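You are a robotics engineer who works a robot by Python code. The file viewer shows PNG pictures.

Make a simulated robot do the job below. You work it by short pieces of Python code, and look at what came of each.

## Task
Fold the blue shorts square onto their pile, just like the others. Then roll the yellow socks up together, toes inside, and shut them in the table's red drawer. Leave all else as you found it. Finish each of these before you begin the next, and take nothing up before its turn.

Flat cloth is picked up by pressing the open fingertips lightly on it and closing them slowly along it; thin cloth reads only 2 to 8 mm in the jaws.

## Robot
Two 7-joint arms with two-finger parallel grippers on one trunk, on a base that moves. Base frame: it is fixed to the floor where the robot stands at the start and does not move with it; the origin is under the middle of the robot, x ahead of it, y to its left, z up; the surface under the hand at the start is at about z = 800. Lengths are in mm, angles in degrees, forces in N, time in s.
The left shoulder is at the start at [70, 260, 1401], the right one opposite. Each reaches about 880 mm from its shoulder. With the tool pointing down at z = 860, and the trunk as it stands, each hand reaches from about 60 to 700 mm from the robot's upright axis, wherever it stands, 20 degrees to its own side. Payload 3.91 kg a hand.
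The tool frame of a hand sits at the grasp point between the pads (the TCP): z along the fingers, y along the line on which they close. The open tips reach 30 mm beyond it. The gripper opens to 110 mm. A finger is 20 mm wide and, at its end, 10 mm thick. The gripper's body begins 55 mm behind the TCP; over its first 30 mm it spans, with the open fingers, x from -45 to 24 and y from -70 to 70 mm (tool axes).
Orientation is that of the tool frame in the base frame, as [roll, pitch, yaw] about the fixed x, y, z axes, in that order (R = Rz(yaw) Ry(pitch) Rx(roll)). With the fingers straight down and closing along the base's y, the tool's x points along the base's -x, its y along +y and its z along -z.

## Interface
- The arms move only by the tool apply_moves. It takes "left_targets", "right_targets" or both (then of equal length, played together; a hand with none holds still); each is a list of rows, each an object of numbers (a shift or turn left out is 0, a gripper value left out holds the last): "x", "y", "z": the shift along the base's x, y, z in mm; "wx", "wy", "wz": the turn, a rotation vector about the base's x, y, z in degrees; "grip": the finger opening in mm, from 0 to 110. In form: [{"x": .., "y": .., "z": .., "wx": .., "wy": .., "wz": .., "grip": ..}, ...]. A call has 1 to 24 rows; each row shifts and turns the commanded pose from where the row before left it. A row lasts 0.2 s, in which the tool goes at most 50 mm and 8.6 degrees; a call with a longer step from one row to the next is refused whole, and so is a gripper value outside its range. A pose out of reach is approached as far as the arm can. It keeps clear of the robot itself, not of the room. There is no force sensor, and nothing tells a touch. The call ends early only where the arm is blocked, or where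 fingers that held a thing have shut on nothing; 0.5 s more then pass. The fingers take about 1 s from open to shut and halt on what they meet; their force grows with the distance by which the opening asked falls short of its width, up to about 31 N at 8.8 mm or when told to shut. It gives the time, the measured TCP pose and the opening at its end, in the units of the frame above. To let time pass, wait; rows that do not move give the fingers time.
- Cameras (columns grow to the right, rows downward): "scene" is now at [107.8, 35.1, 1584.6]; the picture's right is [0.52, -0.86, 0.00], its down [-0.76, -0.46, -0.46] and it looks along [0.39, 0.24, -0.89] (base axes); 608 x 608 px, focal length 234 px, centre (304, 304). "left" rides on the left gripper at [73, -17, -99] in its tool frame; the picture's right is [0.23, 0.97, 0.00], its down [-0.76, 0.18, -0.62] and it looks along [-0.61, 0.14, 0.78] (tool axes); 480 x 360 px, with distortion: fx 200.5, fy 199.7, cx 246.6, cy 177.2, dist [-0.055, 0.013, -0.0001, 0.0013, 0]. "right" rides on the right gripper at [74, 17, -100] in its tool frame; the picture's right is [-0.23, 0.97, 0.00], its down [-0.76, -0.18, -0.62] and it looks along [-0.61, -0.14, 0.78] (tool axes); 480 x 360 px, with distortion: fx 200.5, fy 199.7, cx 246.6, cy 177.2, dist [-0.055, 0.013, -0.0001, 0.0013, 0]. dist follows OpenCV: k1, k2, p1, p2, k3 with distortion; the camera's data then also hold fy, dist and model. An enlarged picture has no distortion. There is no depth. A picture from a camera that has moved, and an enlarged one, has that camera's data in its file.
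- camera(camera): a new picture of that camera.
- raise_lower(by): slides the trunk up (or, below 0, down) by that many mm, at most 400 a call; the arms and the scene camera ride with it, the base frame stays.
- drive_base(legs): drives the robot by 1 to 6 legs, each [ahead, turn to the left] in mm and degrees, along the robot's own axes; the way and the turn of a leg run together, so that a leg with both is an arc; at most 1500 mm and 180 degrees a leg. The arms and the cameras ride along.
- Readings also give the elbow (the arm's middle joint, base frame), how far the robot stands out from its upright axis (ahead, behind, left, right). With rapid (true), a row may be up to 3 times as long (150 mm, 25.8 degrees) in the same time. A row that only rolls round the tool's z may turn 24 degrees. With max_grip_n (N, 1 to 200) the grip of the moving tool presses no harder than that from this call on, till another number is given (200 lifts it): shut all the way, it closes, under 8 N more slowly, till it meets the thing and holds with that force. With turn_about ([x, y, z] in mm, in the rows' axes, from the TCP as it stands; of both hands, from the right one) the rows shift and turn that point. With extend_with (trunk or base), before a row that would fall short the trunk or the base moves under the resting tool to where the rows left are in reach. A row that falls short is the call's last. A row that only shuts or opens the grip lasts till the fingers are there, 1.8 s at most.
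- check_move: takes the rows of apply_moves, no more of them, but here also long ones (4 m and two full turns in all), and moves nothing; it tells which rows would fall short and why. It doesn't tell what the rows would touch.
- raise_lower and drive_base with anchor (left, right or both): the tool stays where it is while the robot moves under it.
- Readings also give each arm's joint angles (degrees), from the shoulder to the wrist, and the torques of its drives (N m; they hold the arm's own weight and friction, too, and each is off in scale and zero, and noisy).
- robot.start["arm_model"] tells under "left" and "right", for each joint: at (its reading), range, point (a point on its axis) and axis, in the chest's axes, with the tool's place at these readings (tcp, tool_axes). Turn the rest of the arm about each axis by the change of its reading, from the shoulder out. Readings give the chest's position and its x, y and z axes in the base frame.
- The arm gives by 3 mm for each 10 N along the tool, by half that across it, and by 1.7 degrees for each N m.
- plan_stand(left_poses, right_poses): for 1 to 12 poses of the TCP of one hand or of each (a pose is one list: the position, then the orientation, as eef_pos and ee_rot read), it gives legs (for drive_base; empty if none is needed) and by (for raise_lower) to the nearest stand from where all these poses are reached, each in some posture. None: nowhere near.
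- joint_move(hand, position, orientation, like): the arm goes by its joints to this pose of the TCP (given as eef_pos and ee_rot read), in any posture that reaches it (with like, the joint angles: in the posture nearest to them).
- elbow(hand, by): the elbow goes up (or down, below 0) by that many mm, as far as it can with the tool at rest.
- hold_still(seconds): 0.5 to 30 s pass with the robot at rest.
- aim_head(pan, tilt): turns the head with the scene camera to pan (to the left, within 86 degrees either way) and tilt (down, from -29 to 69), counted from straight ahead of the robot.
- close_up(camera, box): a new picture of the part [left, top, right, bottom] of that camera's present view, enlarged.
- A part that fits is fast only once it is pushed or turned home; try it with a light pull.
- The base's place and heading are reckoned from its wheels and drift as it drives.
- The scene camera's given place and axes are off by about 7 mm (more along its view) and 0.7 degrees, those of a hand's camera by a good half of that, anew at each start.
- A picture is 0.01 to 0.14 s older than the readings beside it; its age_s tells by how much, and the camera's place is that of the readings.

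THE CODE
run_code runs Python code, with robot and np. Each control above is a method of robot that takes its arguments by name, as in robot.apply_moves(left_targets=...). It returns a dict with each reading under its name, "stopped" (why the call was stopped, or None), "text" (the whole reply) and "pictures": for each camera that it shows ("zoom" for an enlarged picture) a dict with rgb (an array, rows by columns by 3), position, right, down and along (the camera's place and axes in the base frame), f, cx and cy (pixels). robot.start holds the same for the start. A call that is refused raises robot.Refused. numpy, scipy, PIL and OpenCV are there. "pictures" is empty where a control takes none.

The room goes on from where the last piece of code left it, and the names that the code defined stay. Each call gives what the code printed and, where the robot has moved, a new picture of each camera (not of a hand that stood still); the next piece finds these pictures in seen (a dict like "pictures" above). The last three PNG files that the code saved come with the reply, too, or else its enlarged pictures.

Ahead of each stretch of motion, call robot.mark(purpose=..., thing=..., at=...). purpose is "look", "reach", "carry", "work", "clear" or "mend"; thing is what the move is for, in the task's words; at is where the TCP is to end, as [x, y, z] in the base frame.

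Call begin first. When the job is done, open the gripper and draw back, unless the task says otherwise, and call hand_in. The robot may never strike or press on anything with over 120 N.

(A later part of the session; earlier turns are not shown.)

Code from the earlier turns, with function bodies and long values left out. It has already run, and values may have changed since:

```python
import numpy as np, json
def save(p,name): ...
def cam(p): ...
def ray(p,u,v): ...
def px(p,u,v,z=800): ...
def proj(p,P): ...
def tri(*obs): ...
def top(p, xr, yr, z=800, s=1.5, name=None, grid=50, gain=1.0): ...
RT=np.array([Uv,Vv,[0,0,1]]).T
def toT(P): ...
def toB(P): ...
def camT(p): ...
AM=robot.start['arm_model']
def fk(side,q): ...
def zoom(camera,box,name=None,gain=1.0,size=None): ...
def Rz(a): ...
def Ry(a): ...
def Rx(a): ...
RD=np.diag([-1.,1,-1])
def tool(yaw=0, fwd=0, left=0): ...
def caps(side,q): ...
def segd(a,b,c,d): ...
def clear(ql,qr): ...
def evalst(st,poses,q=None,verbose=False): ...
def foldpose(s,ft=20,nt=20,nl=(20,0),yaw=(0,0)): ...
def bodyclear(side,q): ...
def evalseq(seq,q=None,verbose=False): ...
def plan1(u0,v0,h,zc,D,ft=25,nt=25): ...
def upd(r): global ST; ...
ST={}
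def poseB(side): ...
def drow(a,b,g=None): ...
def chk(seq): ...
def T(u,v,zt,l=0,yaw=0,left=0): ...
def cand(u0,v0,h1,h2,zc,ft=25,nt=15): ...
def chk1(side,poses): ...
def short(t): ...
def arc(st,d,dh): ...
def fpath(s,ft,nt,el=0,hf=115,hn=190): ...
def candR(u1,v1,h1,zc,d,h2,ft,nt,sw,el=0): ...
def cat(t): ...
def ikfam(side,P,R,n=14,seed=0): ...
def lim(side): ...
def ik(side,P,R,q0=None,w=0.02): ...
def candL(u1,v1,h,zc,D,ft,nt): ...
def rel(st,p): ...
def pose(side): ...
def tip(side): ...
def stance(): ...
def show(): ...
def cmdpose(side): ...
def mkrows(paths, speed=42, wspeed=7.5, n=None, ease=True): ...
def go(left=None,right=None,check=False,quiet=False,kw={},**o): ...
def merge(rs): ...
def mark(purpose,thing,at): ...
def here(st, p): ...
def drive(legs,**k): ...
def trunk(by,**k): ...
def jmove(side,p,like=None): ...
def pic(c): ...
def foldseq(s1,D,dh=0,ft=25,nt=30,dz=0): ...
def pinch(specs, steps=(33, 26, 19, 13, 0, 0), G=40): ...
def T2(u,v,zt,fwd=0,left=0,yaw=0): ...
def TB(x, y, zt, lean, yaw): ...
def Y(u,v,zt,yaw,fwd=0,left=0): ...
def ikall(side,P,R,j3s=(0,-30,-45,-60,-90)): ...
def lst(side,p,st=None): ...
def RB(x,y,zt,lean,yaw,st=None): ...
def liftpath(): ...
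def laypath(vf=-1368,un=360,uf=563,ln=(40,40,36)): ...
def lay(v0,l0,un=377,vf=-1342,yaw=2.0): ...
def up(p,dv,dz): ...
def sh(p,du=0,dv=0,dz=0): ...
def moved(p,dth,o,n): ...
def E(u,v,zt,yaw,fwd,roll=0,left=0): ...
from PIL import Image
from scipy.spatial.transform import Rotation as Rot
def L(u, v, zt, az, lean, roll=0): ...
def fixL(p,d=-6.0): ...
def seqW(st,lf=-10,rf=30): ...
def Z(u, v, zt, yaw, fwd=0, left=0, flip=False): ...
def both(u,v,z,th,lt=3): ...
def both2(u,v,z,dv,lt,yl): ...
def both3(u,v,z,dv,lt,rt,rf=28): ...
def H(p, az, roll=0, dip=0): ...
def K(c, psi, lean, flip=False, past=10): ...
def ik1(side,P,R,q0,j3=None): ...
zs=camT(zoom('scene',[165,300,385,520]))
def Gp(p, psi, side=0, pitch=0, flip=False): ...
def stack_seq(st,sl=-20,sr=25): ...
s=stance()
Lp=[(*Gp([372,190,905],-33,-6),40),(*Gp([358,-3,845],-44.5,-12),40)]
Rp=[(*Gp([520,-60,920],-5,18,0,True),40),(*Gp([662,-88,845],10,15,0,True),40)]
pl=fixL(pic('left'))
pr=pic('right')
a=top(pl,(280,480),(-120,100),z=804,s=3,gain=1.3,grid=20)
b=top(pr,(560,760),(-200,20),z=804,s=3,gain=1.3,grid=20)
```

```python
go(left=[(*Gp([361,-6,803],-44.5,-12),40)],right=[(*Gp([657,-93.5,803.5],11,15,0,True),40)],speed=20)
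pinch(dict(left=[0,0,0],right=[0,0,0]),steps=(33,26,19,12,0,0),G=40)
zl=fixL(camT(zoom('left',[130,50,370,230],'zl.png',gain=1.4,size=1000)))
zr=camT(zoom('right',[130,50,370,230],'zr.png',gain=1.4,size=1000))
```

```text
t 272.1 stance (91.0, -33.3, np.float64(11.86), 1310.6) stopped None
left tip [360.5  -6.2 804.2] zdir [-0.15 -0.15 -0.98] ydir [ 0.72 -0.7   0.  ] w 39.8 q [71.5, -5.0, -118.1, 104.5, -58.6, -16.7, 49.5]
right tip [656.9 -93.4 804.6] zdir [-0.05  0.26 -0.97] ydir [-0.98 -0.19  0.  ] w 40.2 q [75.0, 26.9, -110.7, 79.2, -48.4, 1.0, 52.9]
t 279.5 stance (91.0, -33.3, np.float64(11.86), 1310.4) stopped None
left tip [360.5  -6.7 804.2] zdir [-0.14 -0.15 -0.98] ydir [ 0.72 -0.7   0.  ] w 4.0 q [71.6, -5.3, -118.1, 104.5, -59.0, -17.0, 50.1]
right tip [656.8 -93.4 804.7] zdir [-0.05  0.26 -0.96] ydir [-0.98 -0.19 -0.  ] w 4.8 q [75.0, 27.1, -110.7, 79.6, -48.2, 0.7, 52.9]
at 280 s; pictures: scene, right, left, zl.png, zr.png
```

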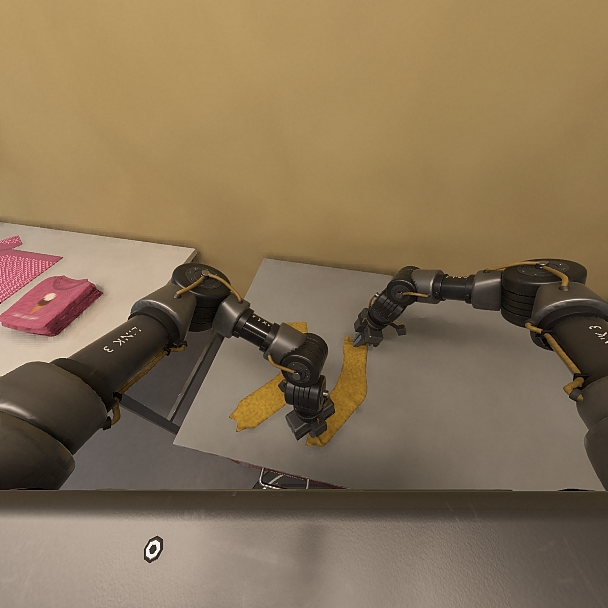

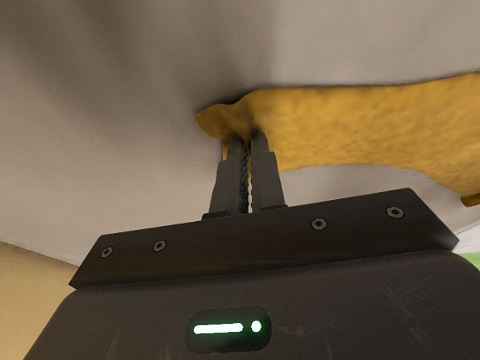

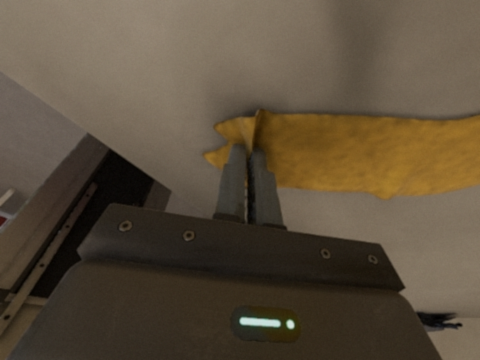

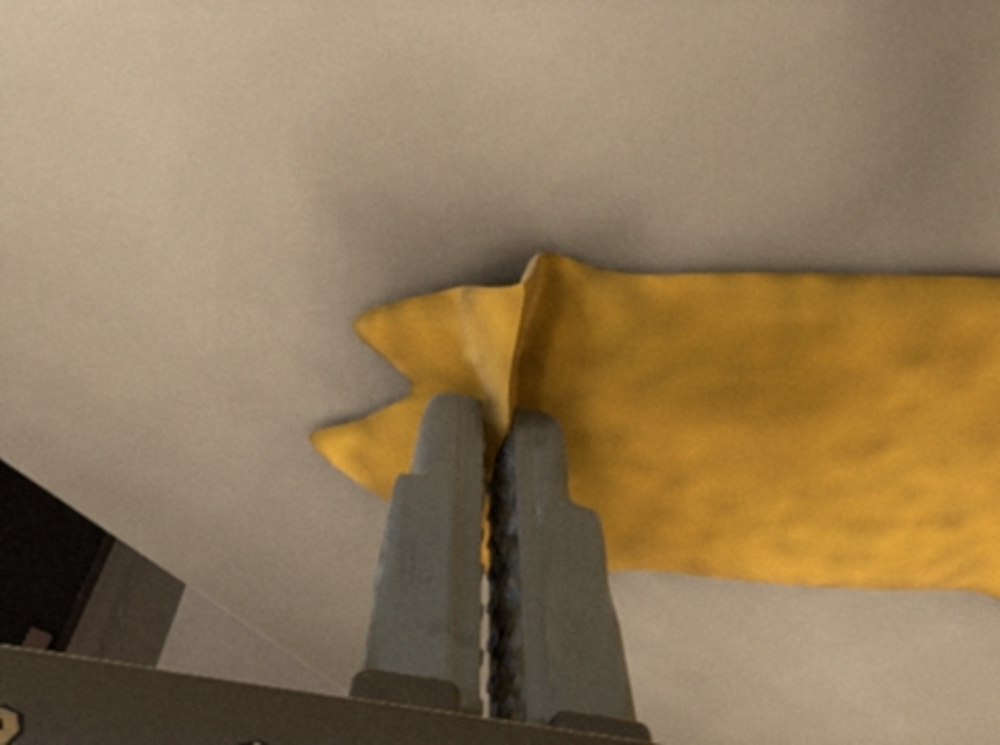

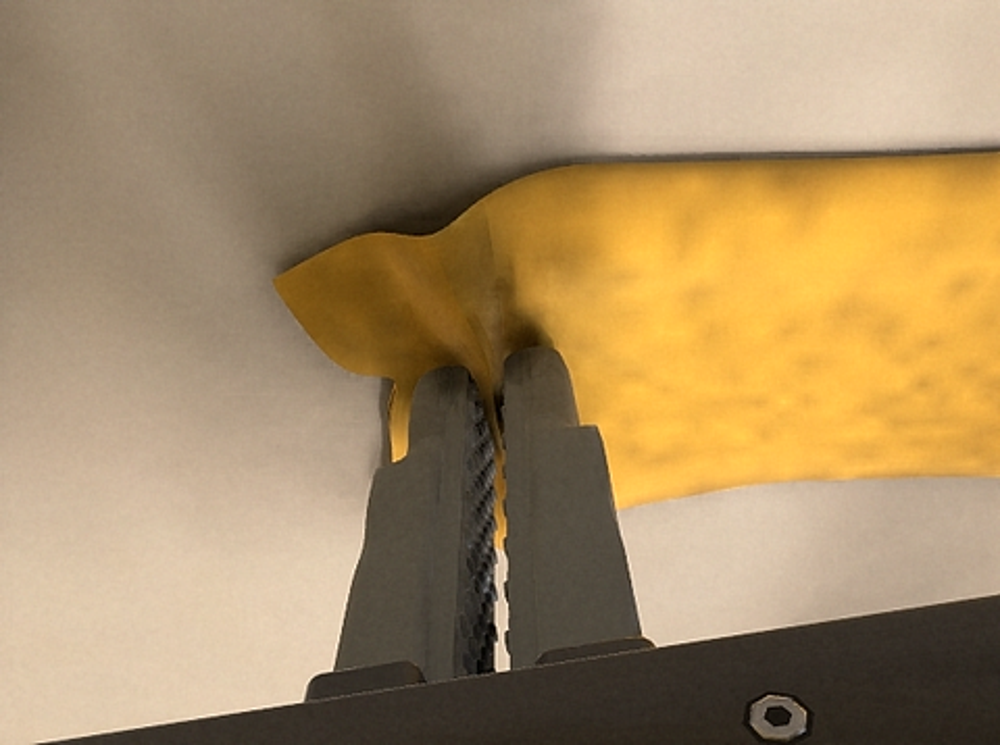

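```python
mark('carry','yellow socks: right sock onto the left',(368,186,812))
Lp=[Gp([362,25,865],-44.5,-12),Gp([366,110,885],-43,-12),Gp([368,165,855],-42,-12),Gp([368,184,825],-41.5,-12)]
Rp=[Gp([658,-60,865],11,15,0,True),Gp([663,35,885],12,15,0,True),Gp([667,98,855],13.5,15,0,True),Gp([668,118,825],14,15,0,True)]
if go(left=Lp,right=Rp,check=True): go(left=Lp,right=Rp,speed=26)
pl=fixL(pic('left')); pr=pic('right')
zs=camT(zoom('scene',[205,300,365,460],'zs.png',gain=1.5,size=900))
a=top(pl,(280,560),(0,280),z=804,s=2.2,gain=1.3,grid=20); b=top(pr,(460,740),(-30,250),z=804,s=2.2,gain=1.3,grid=20)
Image.fromarray(np.hstack([a,b])).save('t.png')
```

```text
8 rows: every row is in reach
t 282.6 stance (91.0, -33.3, np.float64(11.86), 1310.0) stopped None
left tip [367.9 183.9 824.9] zdir [-0.14 -0.16 -0.98] ydir [ 0.75 -0.67 -0.  ] w 4.0 q [76.8, 25.7, -119.8, 119.3, -55.9, -17.3, 33.7]
right tip [667.6 118.  825.5] zdir [-0.06  0.25 -0.97] ydir [-0.97 -0.25 -0.  ] w 4.5 q [75.7, -6.6, -112.2, 43.8, -53.3, 13.4, 53.8]
at 283 s; pictures: scene, right, left, zs.png, t.png
```

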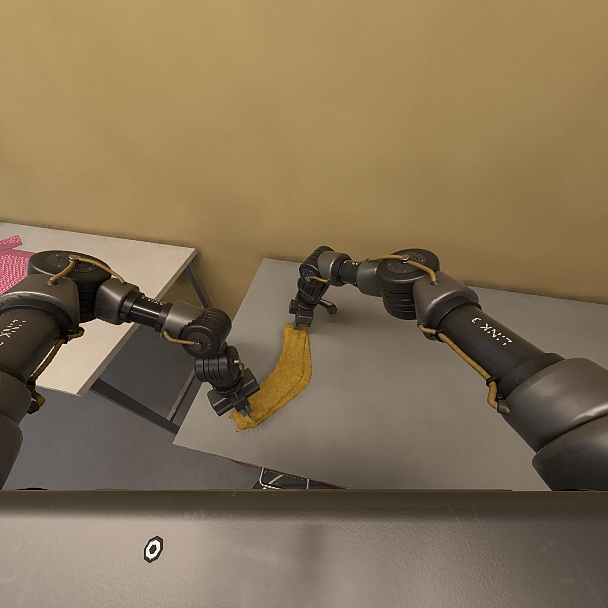

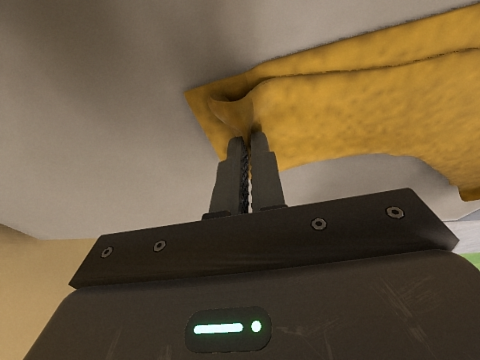

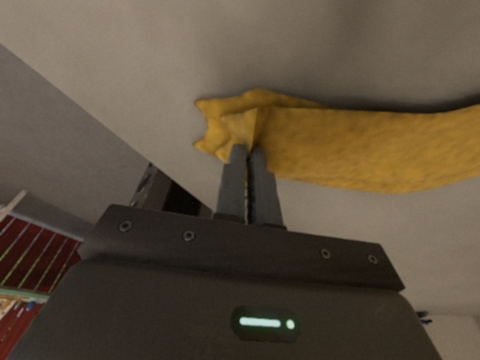

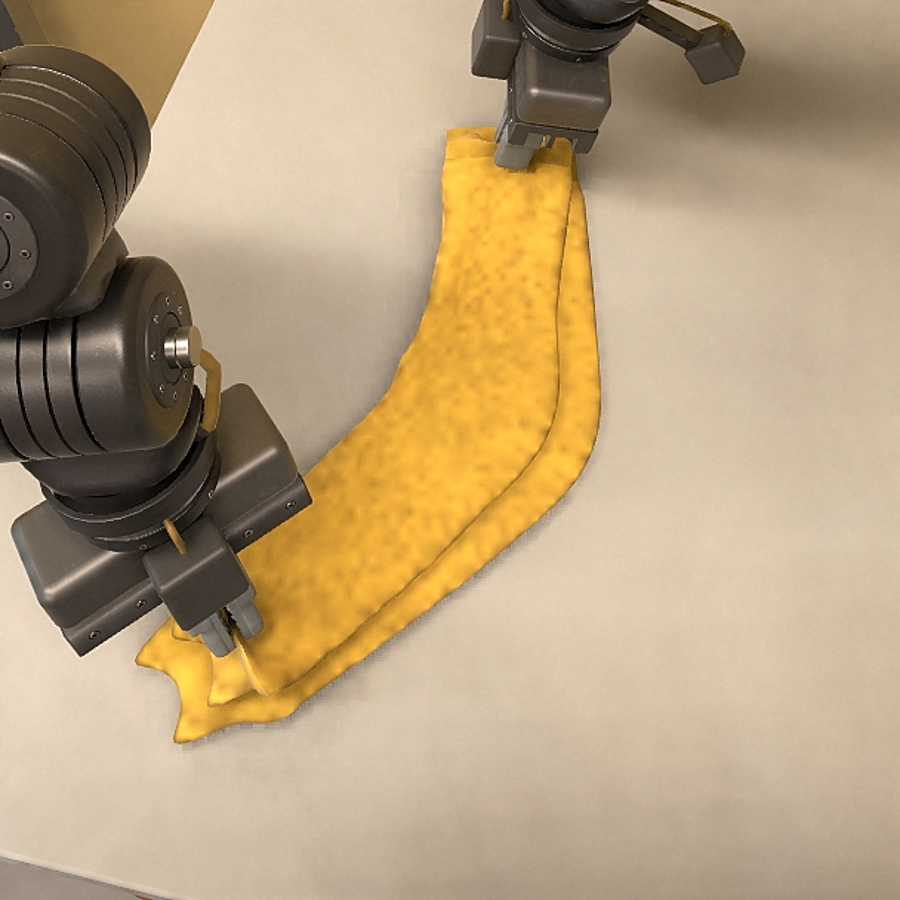

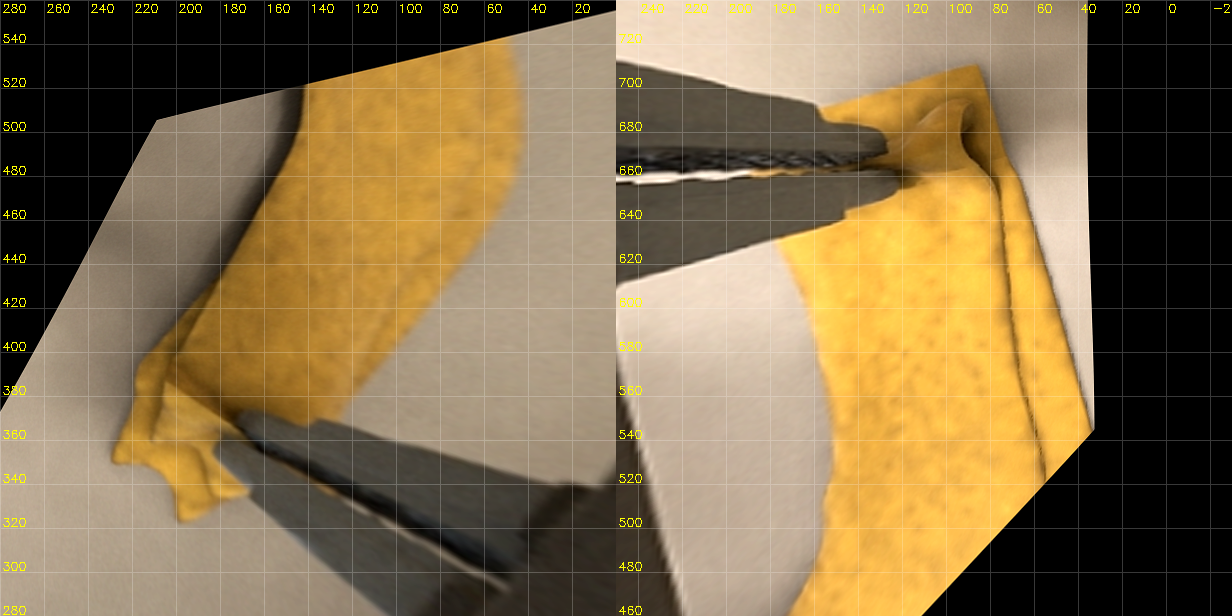

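```python
mark('carry','yellow socks: right sock onto the left',(368,185,809))
go(left=[Gp([368,184,809],-41.5,-12)],right=[Gp([666,116,808],14,15,0,True)],speed=20,quiet=True)
upd(robot.apply_moves(left_targets=[dict(grip=24),dict(grip=44),dict(grip=44)],right_targets=[dict(grip=22),dict(grip=42),dict(grip=42)]))
mark('reach','yellow socks: both toes',(367,185,805))
go(left=[(*Gp([367,185,804],-41.5,-12),44)],right=[(*Gp([655,100,850],10,20,0,True),50)],n=3)
zl=fixL(camT(zoom('left',[130,50,370,230],'zl.png',gain=1.4,size=1000)))
zs=camT(zoom('scene',[205,300,365,460],'zs.png',gain=1.5,size=900))
print(lst('right',H([438,130,932],50)))
print(lst('right',H([470,85,932],90)))
```

```text
t 286.2 stance (91.0, -33.3, np.float64(11.86), 1310.1) stopped None
left tip [367.5 184.2 805.6] zdir [-0.13 -0.16 -0.98] ydir [ 0.75 -0.67  0.01] w 44.0 q [74.3, 25.8, -120.3, 116.5, -54.4, -18.6, 30.6]
right tip [654.5 100.1 850.2] zdir [-0.06  0.34 -0.94] ydir [-0.98 -0.17 -0.  ] w 50.5 q [76.1, 4.5, -104.2, 62.3, -52.6, 4.7, 60.4]
[[-25, -6, -30, 109, -12, -3, 163], [-18, 3, -45, 109, 6, -3, 169]]
[[5, 19, -30, 101, -46, 10, -163], [11, 26, -45, 103, -30, 13, -157], [18, 31, -60, 103, -16, 14, -152], [35, 35, -90, 103, 10, 15, -142]]
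at 286 s; pictures: scene, right, left, zl.png, zs.png
```

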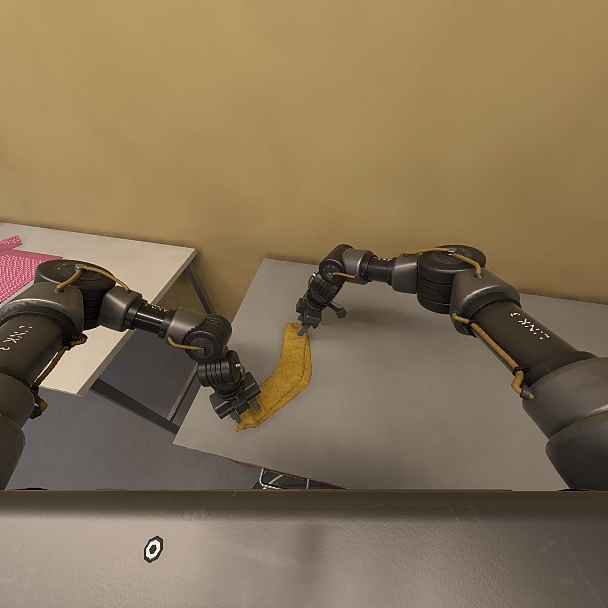

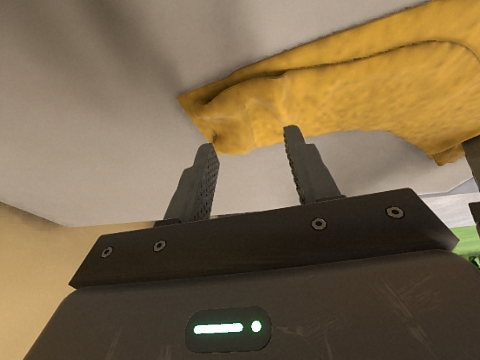

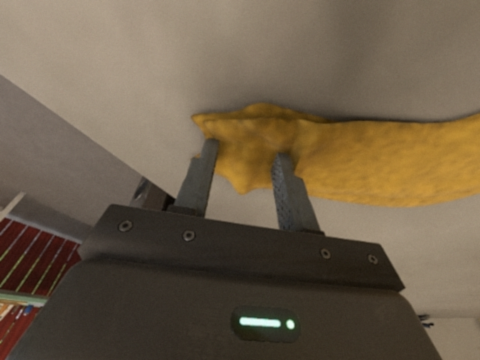

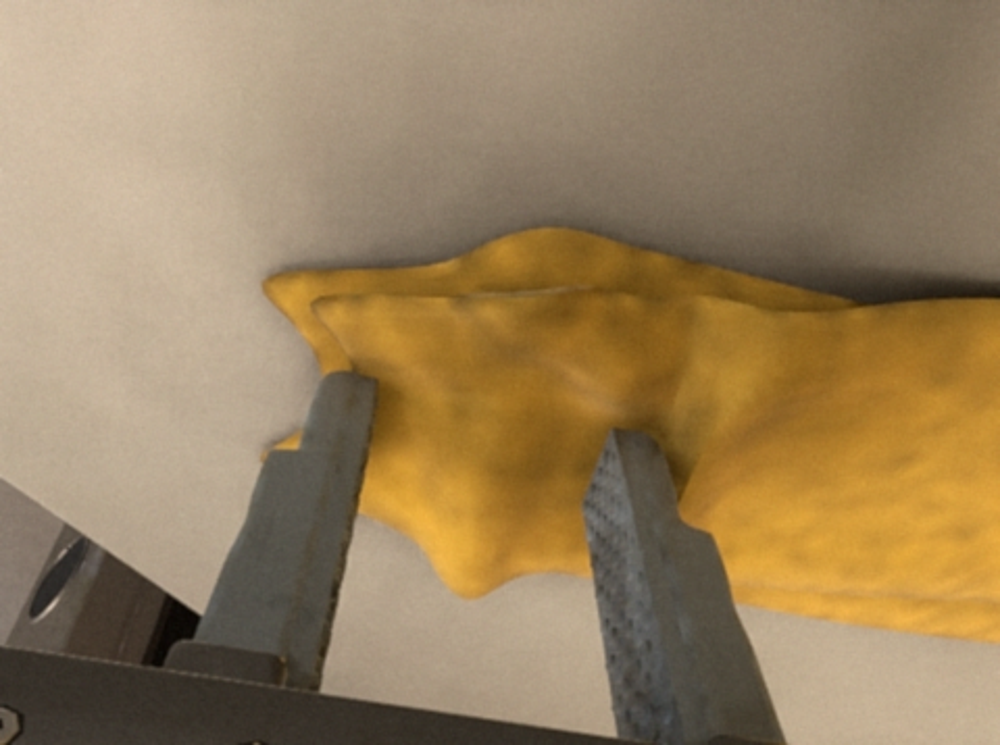

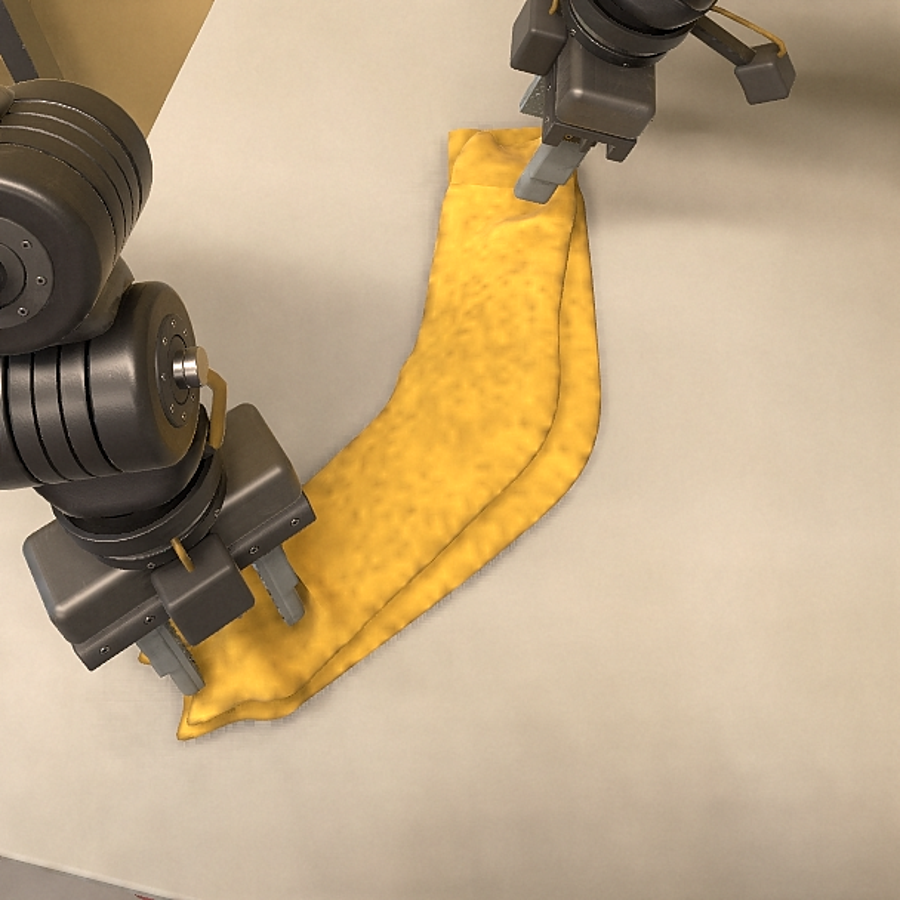

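```python
pinch(dict(left=[0,0,0]),steps=(36,28,21,14,0,0),G=44)
zl=fixL(camT(zoom('left',[150,70,350,220],'zl.png',gain=1.4,size=1000)))
for az in(62,70):
  for r0 in(0,10):
    c=np.array([445,100,932.]); d=np.array([np.cos(np.radians(az)),np.sin(np.radians(az)),0])
    Rp=[H([600,30,900],az+15,185,50),H(c-95*d+[30,-20,10],az+5,270,15),H(c-80*d,az,360+r0,0),H(c+7*d,az,360+r0,0)]
    Lp=[Gp([380,175,850],-40,-8),Gp([420,130,915],az-95,-3),Gp([445,100,945],az-90,0),Gp([445,100,945],az-90,0)]
    print(az,r0); go(left=Lp,right=Rp,check=True)
```

```text
t 293.6 stance (91.0, -33.3, np.float64(11.86), 1310.0) stopped None
left tip [367.5 184.3 805.8] zdir [-0.13 -0.16 -0.98] ydir [ 0.75 -0.66  0.01] w 6.5 q [74.3, 25.8, -120.2, 116.6, -54.5, -18.7, 31.0]
right tip [654.2  99.9 850.1] zdir [-0.06  0.34 -0.94] ydir [-0.98 -0.18  0.  ] w 50.5 q [76.1, 4.5, -104.2, 62.2, -52.7, 4.9, 60.4]
62 0
36 rows: right hand would fall short: row 17 (row 17: the arm would meet the robot's body; short by 4.0 mm and 1.0 degrees; another posture of the arm reaches the last pose; with extend_with the robot looks for a place from which the rows are in reach)
62 10
37 rows: right hand would fall short: row 17, 18, 19 (row 17: the arm would meet the robot's body; short by 10.0 mm and 14.0 degrees; another posture of the arm reaches the last pose; with extend_with the robot looks for a place from which the rows are in reach)
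70 0
35 rows: right hand would fall short: row 16, 17, 18 (row 16: the arm would meet the robot's body; short by 6.0 mm and 8.0 degrees; another posture of the arm reaches the last pose; with extend_with the robot looks for a place from which the rows are in reach)
70 10
36 rows: right hand would fall short: row 16, 17, 18 (row 16: joint 5, 7 at its end (1 is at the shoulder); short by 9.0 mm and 14.0 degrees; another posture of the arm reaches the last pose; with extend_with the robot looks for a place from which the rows are in reach)
at 294 s; pictures: scene, left, zl.png
```

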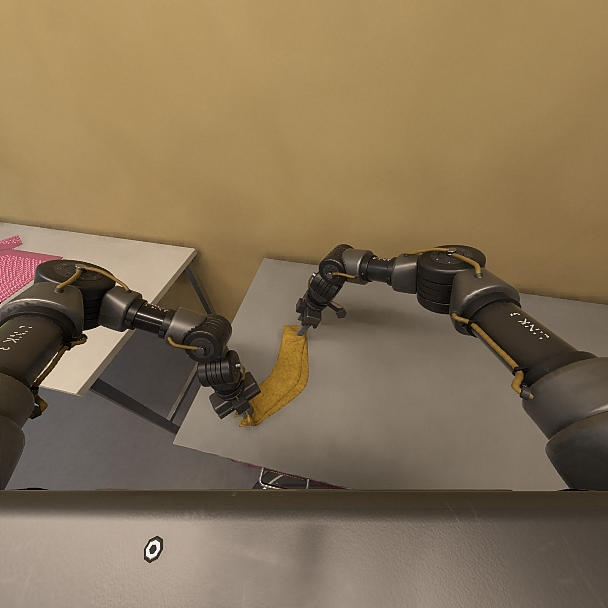

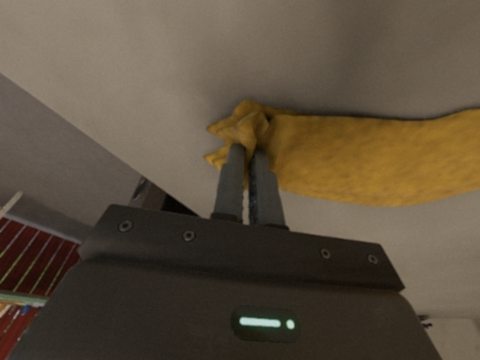

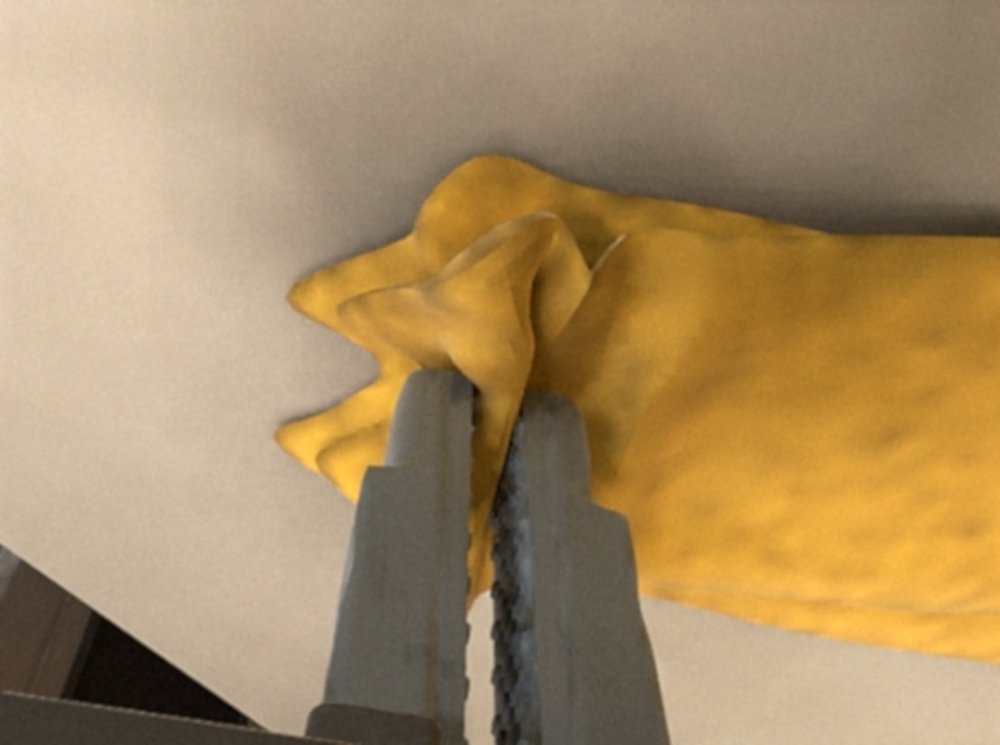

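```python
def hp(c,az,r0,back=70):
    c=np.array(c,float); d=np.array([np.cos(np.radians(az)),np.sin(np.radians(az)),0])
    Rp=[H([610,30,900],az+10,185,50),H(c-back*d+[50,-25,5],az+3,270,15),H(c-back*d,az,360+r0,0),H(c+7*d,az,360+r0,0)]
    Lp=[Gp([380,175,850],-40,-8),Gp([425,130,915],az-100,-3),Gp(c+[0,0,13],az-90,0),Gp(c+[0,0,13],az-90,0)]
    return Lp,Rp
for c,az in(([460,95,932],70),([465,90,932],78),([470,85,932],85)):
  for r0 in(-20,-8,4):
    Lp,Rp=hp(c,az,r0); print(c,az,r0,end=' '); go(left=Lp,right=Rp,check=True)
```

```text
[460, 95, 932] 70 -20 32 rows: every row is in reach
[460, 95, 932] 70 -8 34 rows: every row is in reach
[460, 95, 932] 70 4 36 rows: right hand would fall short: row 16, 17, 18 (row 16: the arm would meet the robot's body; short by 3.0 mm and 6.0 degrees; another posture of the arm reaches the last pose; with extend_with the robot looks for a place from which the rows are in reach)
[465, 90, 932] 78 -20 31 rows: every row is in reach
[465, 90, 932] 78 -8 33 rows: right hand would fall short: row 16, 17 (row 16: joint 5, 7 at its end (1 is at the shoulder); short by 37.0 mm and 4.0 degrees; another posture of the arm reaches the last pose; with extend_with the robot looks for a place from which the rows are in reach)
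[465, 90, 932] 78 4 35 rows: right hand would fall short: row 15, 16, 17, 18 (row 15: joint 5, 7 at its end (1 is at the shoulder); short by 2.0 mm and 5.0 degrees; another posture of the arm reaches the last pose; with extend_with the robot looks for a place from which the rows are in reach)
[470, 85, 932] 85 -20 31 rows: every row is in reach
[470, 85, 932] 85 -8 32 rows: right hand would fall short: row 15, 16 (row 15: joint 5, 7 at its end (1 is at the shoulder); short by 14.0 mm and 9.0 degrees; another posture of the arm reaches the last pose; with extend_with the robot looks for a place from which the rows are in reach)
[470, 85, 932] 85 4 34 rows: right hand would fall short: row 15, 16, 17 (row 15: joint 5, 7 at its end (1 is at the shoulder); short by 7.0 mm and 14.0 degrees; another posture of the arm reaches the last pose; with extend_with the robot looks for a place from which the rows are in reach)
at 294 s; pictures: scene
```

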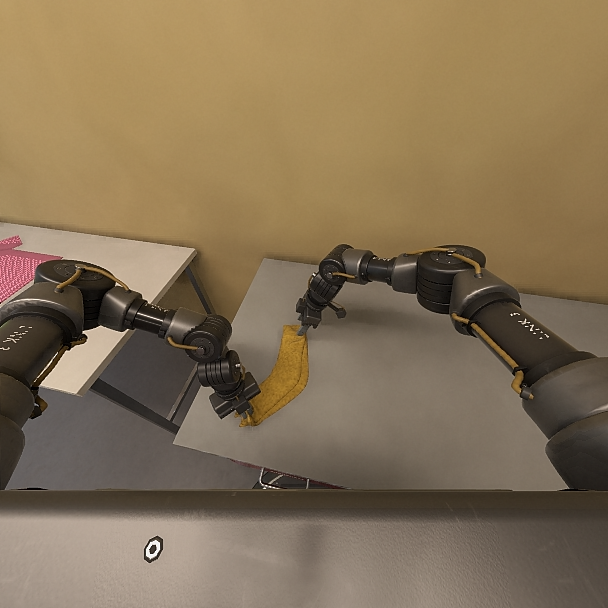

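```python
Lp,Rp=hp([458,97,932],70,-10)
mark('work','yellow socks: lift the toes to start the roll',(458,97,945))
go(left=[Gp([388,167,856],-39,-8)],right=[(*Rp[0],62)])
zl=fixL(camT(zoom('left',[130,50,370,230],'zl.png',gain=1.4,size=1000)))
zs=camT(zoom('scene',[205,310,365,470],'zs.png',gain=1.5,size=900))
```

```text
t 295.1 stance (91.0, -33.3, np.float64(11.86), 1310.6) stopped None
left tip [387.7 167.2 855.9] zdir [-0.09 -0.11 -0.99] ydir [ 0.78 -0.63  0.  ] w 6.2 q [81.3, 20.4, -118.3, 122.1, -60.6, -17.8, 45.8]
right tip [609.6  30.  900.7] zdir [ 0.11  0.63 -0.77] ydir [-0.97  0.24  0.05] w 62.5 q [66.8, 33.2, -93.4, 103.6, -36.2, -17.8, 80.6]
at 295 s; pictures: scene, right, left, zl.png, zs.png
```

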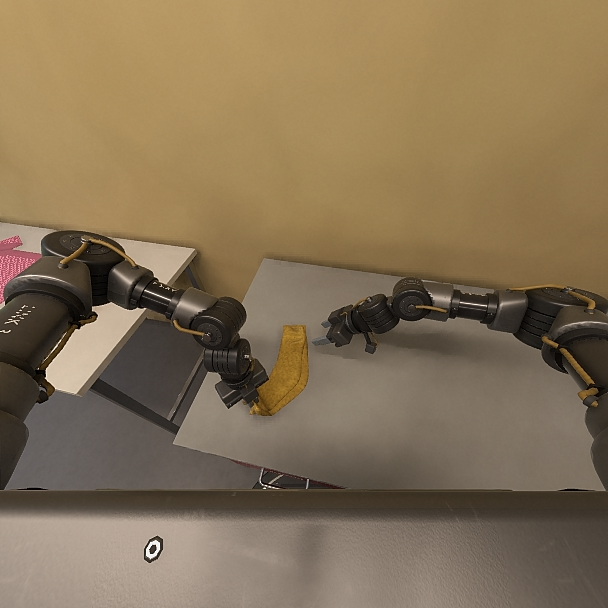

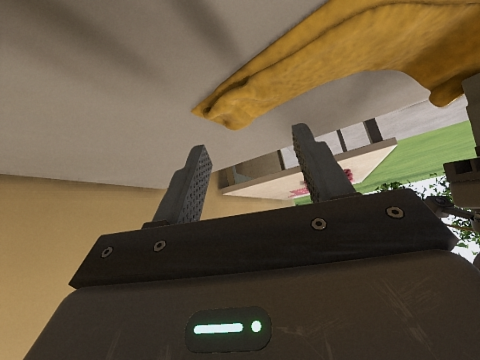

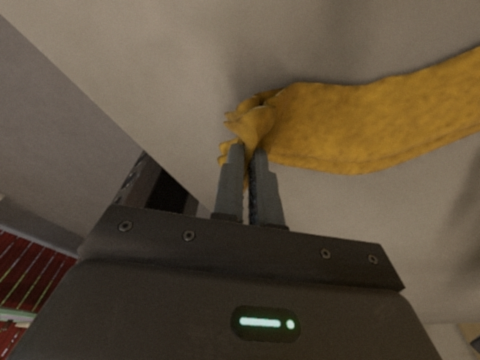

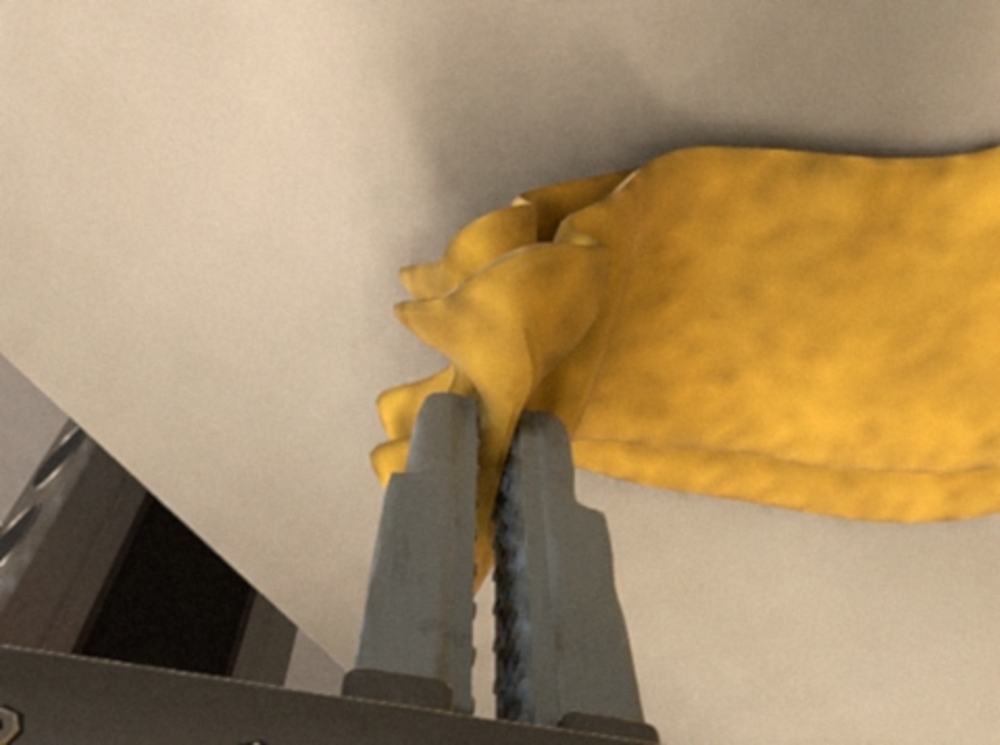

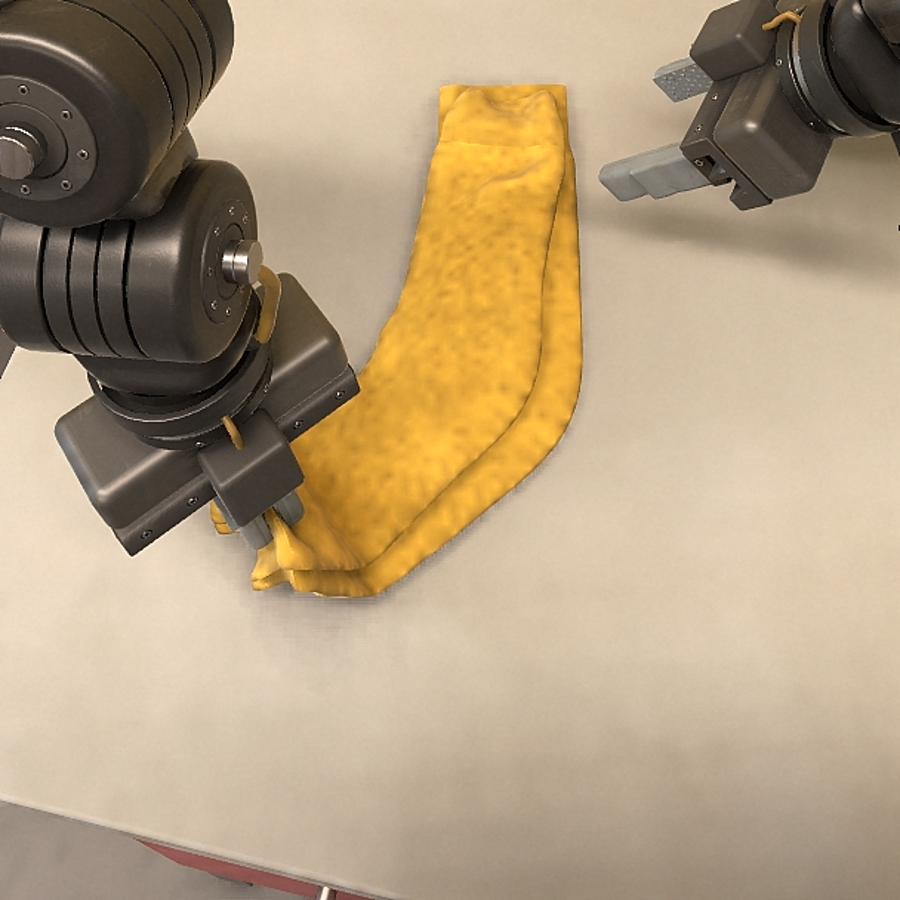

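```python
mark('reach','yellow socks: take the toes between level fingers',(434,31,932))
Lq=[Gp([425,132,905],-32,-3),Lp[2]]; Rq=[(*Rp[1],62),(*Rp[2],62)]
if go(left=Lq,right=Rq,check=True): go(left=Lq,right=Rq,wspeed=8.2)
zr=camT(zoom('right',[110,0,390,210],'zr.png',gain=1.4,size=1000))
zl=fixL(camT(zoom('left',[110,20,390,230],'zl.png',gain=1.4,size=1000)))
zs=camT(zoom('scene',[215,300,375,460],'zs.png',gain=1.5,size=900))
```

```text
27 rows: every row is in reach
t 302.5 stance (91.0, -33.3, np.float64(11.86), 1309.8) stopped None
left tip [458.   97.2 945. ] zdir [ 0.  0. -1.] ydir [ 0.94 -0.34 -0.  ] w 6.0 q [93.7, 4.6, -110.5, 117.0, -70.3, -5.7, 78.9]
right tip [433.8  32.3 932.4] zdir [ 0.34  0.94 -0.  ] ydir [ 0.93 -0.34  0.17] w 62.5 q [-21.8, -1.1, 1.1, 115.3, -59.4, -2.4, 172.7]
at 303 s; pictures: scene, right, left, zr.png, zl.png, zs.png
```

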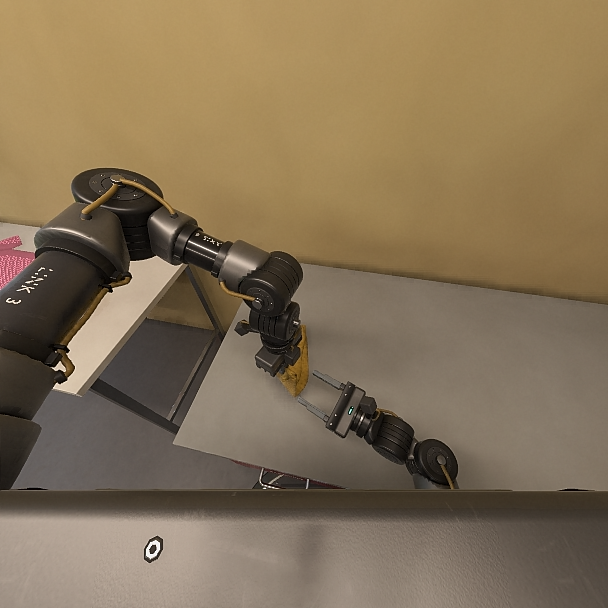

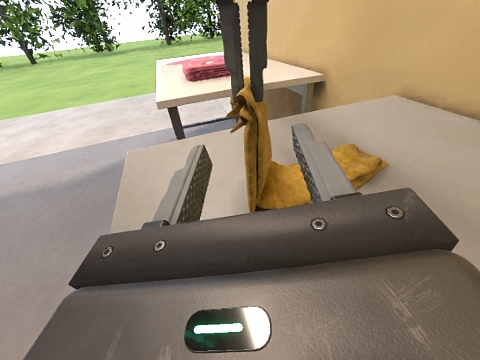

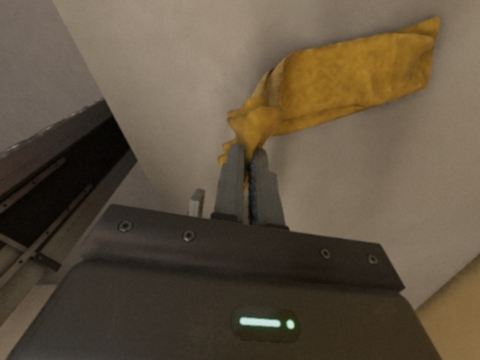

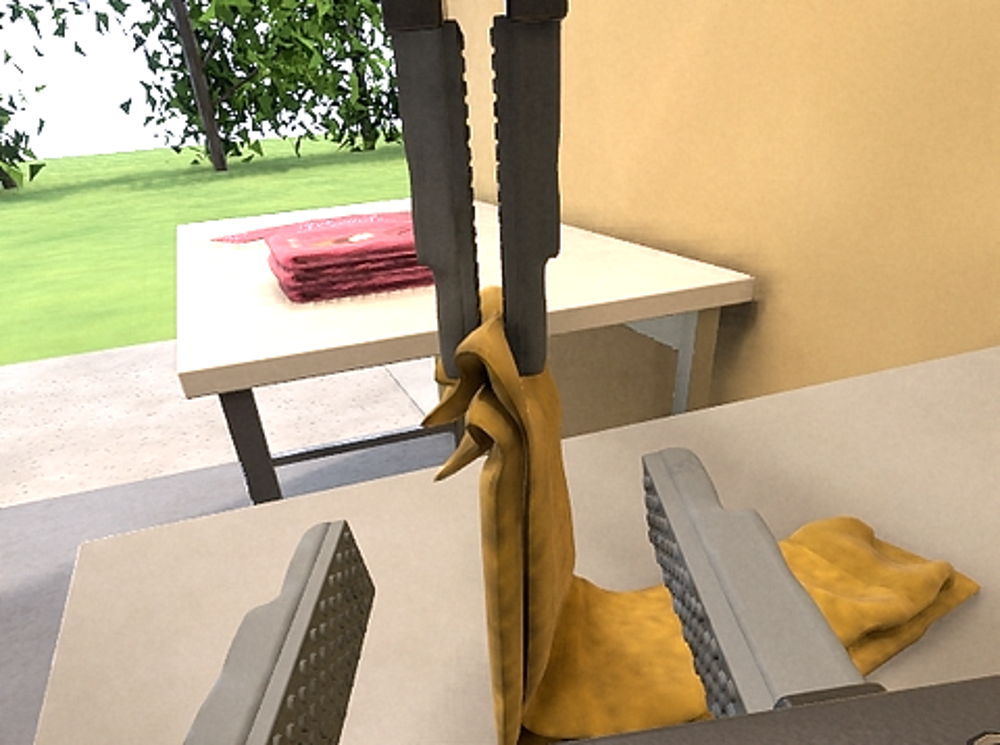

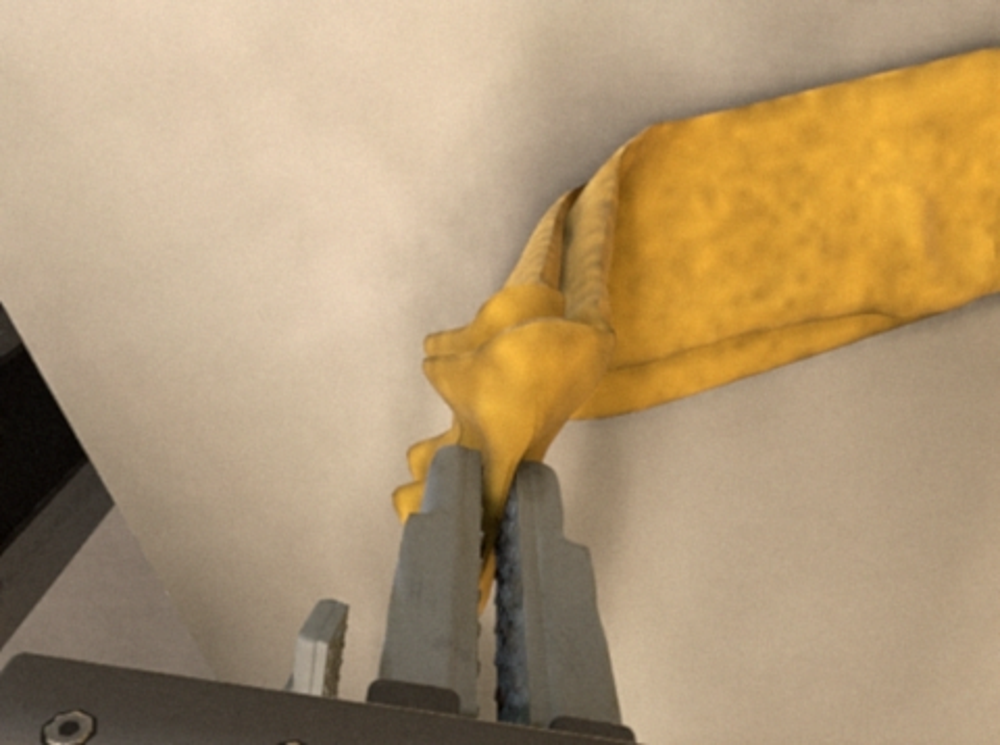

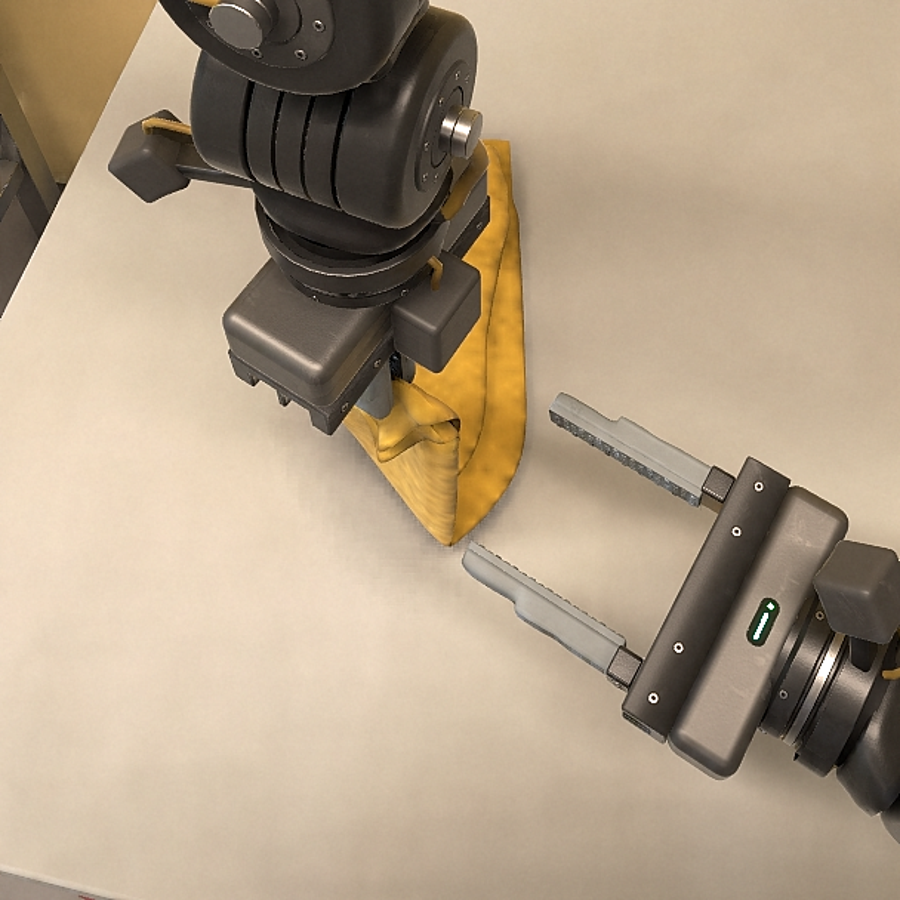

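```python
q=np.array(ST['right_joint angles']); P,R=pose('right'); Pr,Rr=rel(stance(),(P,R))
for j7 in(q[6],-q[6]):
    qq=q.copy(); qq[6]=j7; p_,R_,_=fk('right',qq); print(j7,np.round(p_-Pr,1),np.degrees(Rot.from_matrix(R_@Rr.T).magnitude()).round(1))
zb=toB(R[:,2])
def rollrows(side,ang,n):
    z=RT@cmdpose(side)[1][:,2]; w=z*ang/n
    return [dict(wx=float(w[0]),wy=float(w[1]),wz=float(w[2])) for _ in range(n)]
for ang in(330,-330):
    print(ang,robot.check_move(right_targets=rollrows('right',ang,22))['text'])
print(AM['right']['range'])
```

```text
172.7 [ 0.4 -0.8  0.6] 0.4
-172.7 [ 0.4 -0.8  0.6] 14.4
330 right hand would fall short: row 1, 2, 3, 4, 5, 6, 7, 8, 9, 10, 11, 12 (row 1: the arm would meet the robot's body; short by 0.0 mm and 13.0 degrees; another posture of the arm reaches the last pose; with extend_with the robot looks for a place from which the rows are in reach)
-330 every row is in reach
[[-66.0, 170.0], [-23.0, 147.0], [-147.0, 147.0], [2.0, 144.0], [-84.0, 84.0], [-115.0, 115.0], [-172.0, 172.0]]
at 303 s; pictures: scene
```

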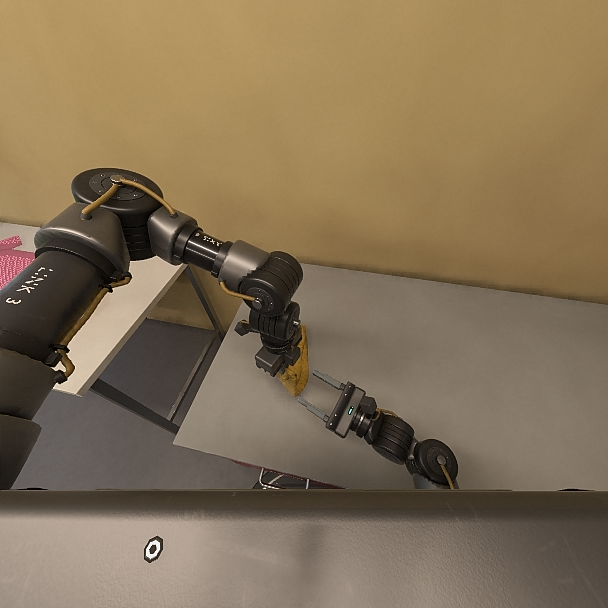

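```python
az=70; d=np.array([np.cos(np.radians(az)),np.sin(np.radians(az)),0]); c=np.array([458,97,931.])
mark('reach','yellow socks: take the toes between level fingers',c+9*d)
Rq=[(*H(c+9*d,az,348,0),56)]
if go(right=Rq,check=True):
    go(right=Rq,speed=30)
    upd(robot.apply_moves(right_targets=[dict(grip=0)])); show()
zr=camT(zoom('right',[110,0,390,210],'zr.png',gain=1.4,size=1000))
zl=fixL(camT(zoom('left',[110,40,390,250],'zl.png',gain=1.4,size=1000)))
```

```text
3 rows: every row is in reach
t 304.3 stance (91.0, -33.3, np.float64(11.86), 1309.8) stopped None
left tip [457.6  98.  945. ] zdir [ 0.  0. -1.] ydir [ 0.94 -0.34 -0.  ] w 6.0 q [93.7, 4.6, -110.5, 117.0, -70.3, -5.7, 78.9]
right tip [461.6 106.2 931.5] zdir [ 0.34  0.94 -0.  ] ydir [ 0.92 -0.33  0.21] w 55.5 q [-15.2, -7.8, -4.9, 107.3, -55.3, -8.9, 165.3]
t 305.9 stance (91.0, -33.3, np.float64(11.86), 1309.8) stopped None
left tip [457.2  98.4 944.9] zdir [-0.  0. -1.] ydir [ 0.94 -0.34 -0.  ] w 5.0 q [93.7, 4.6, -110.5, 117.0, -70.3, -5.6, 78.7]
right tip [461.4 106.  931.2] zdir [ 0.34  0.94 -0.  ] ydir [ 0.92 -0.34  0.21] w 6.8 q [-15.3, -7.8, -4.9, 107.3, -55.2, -8.8, 165.1]
at 306 s; pictures: scene, right, zr.png, zl.png
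```

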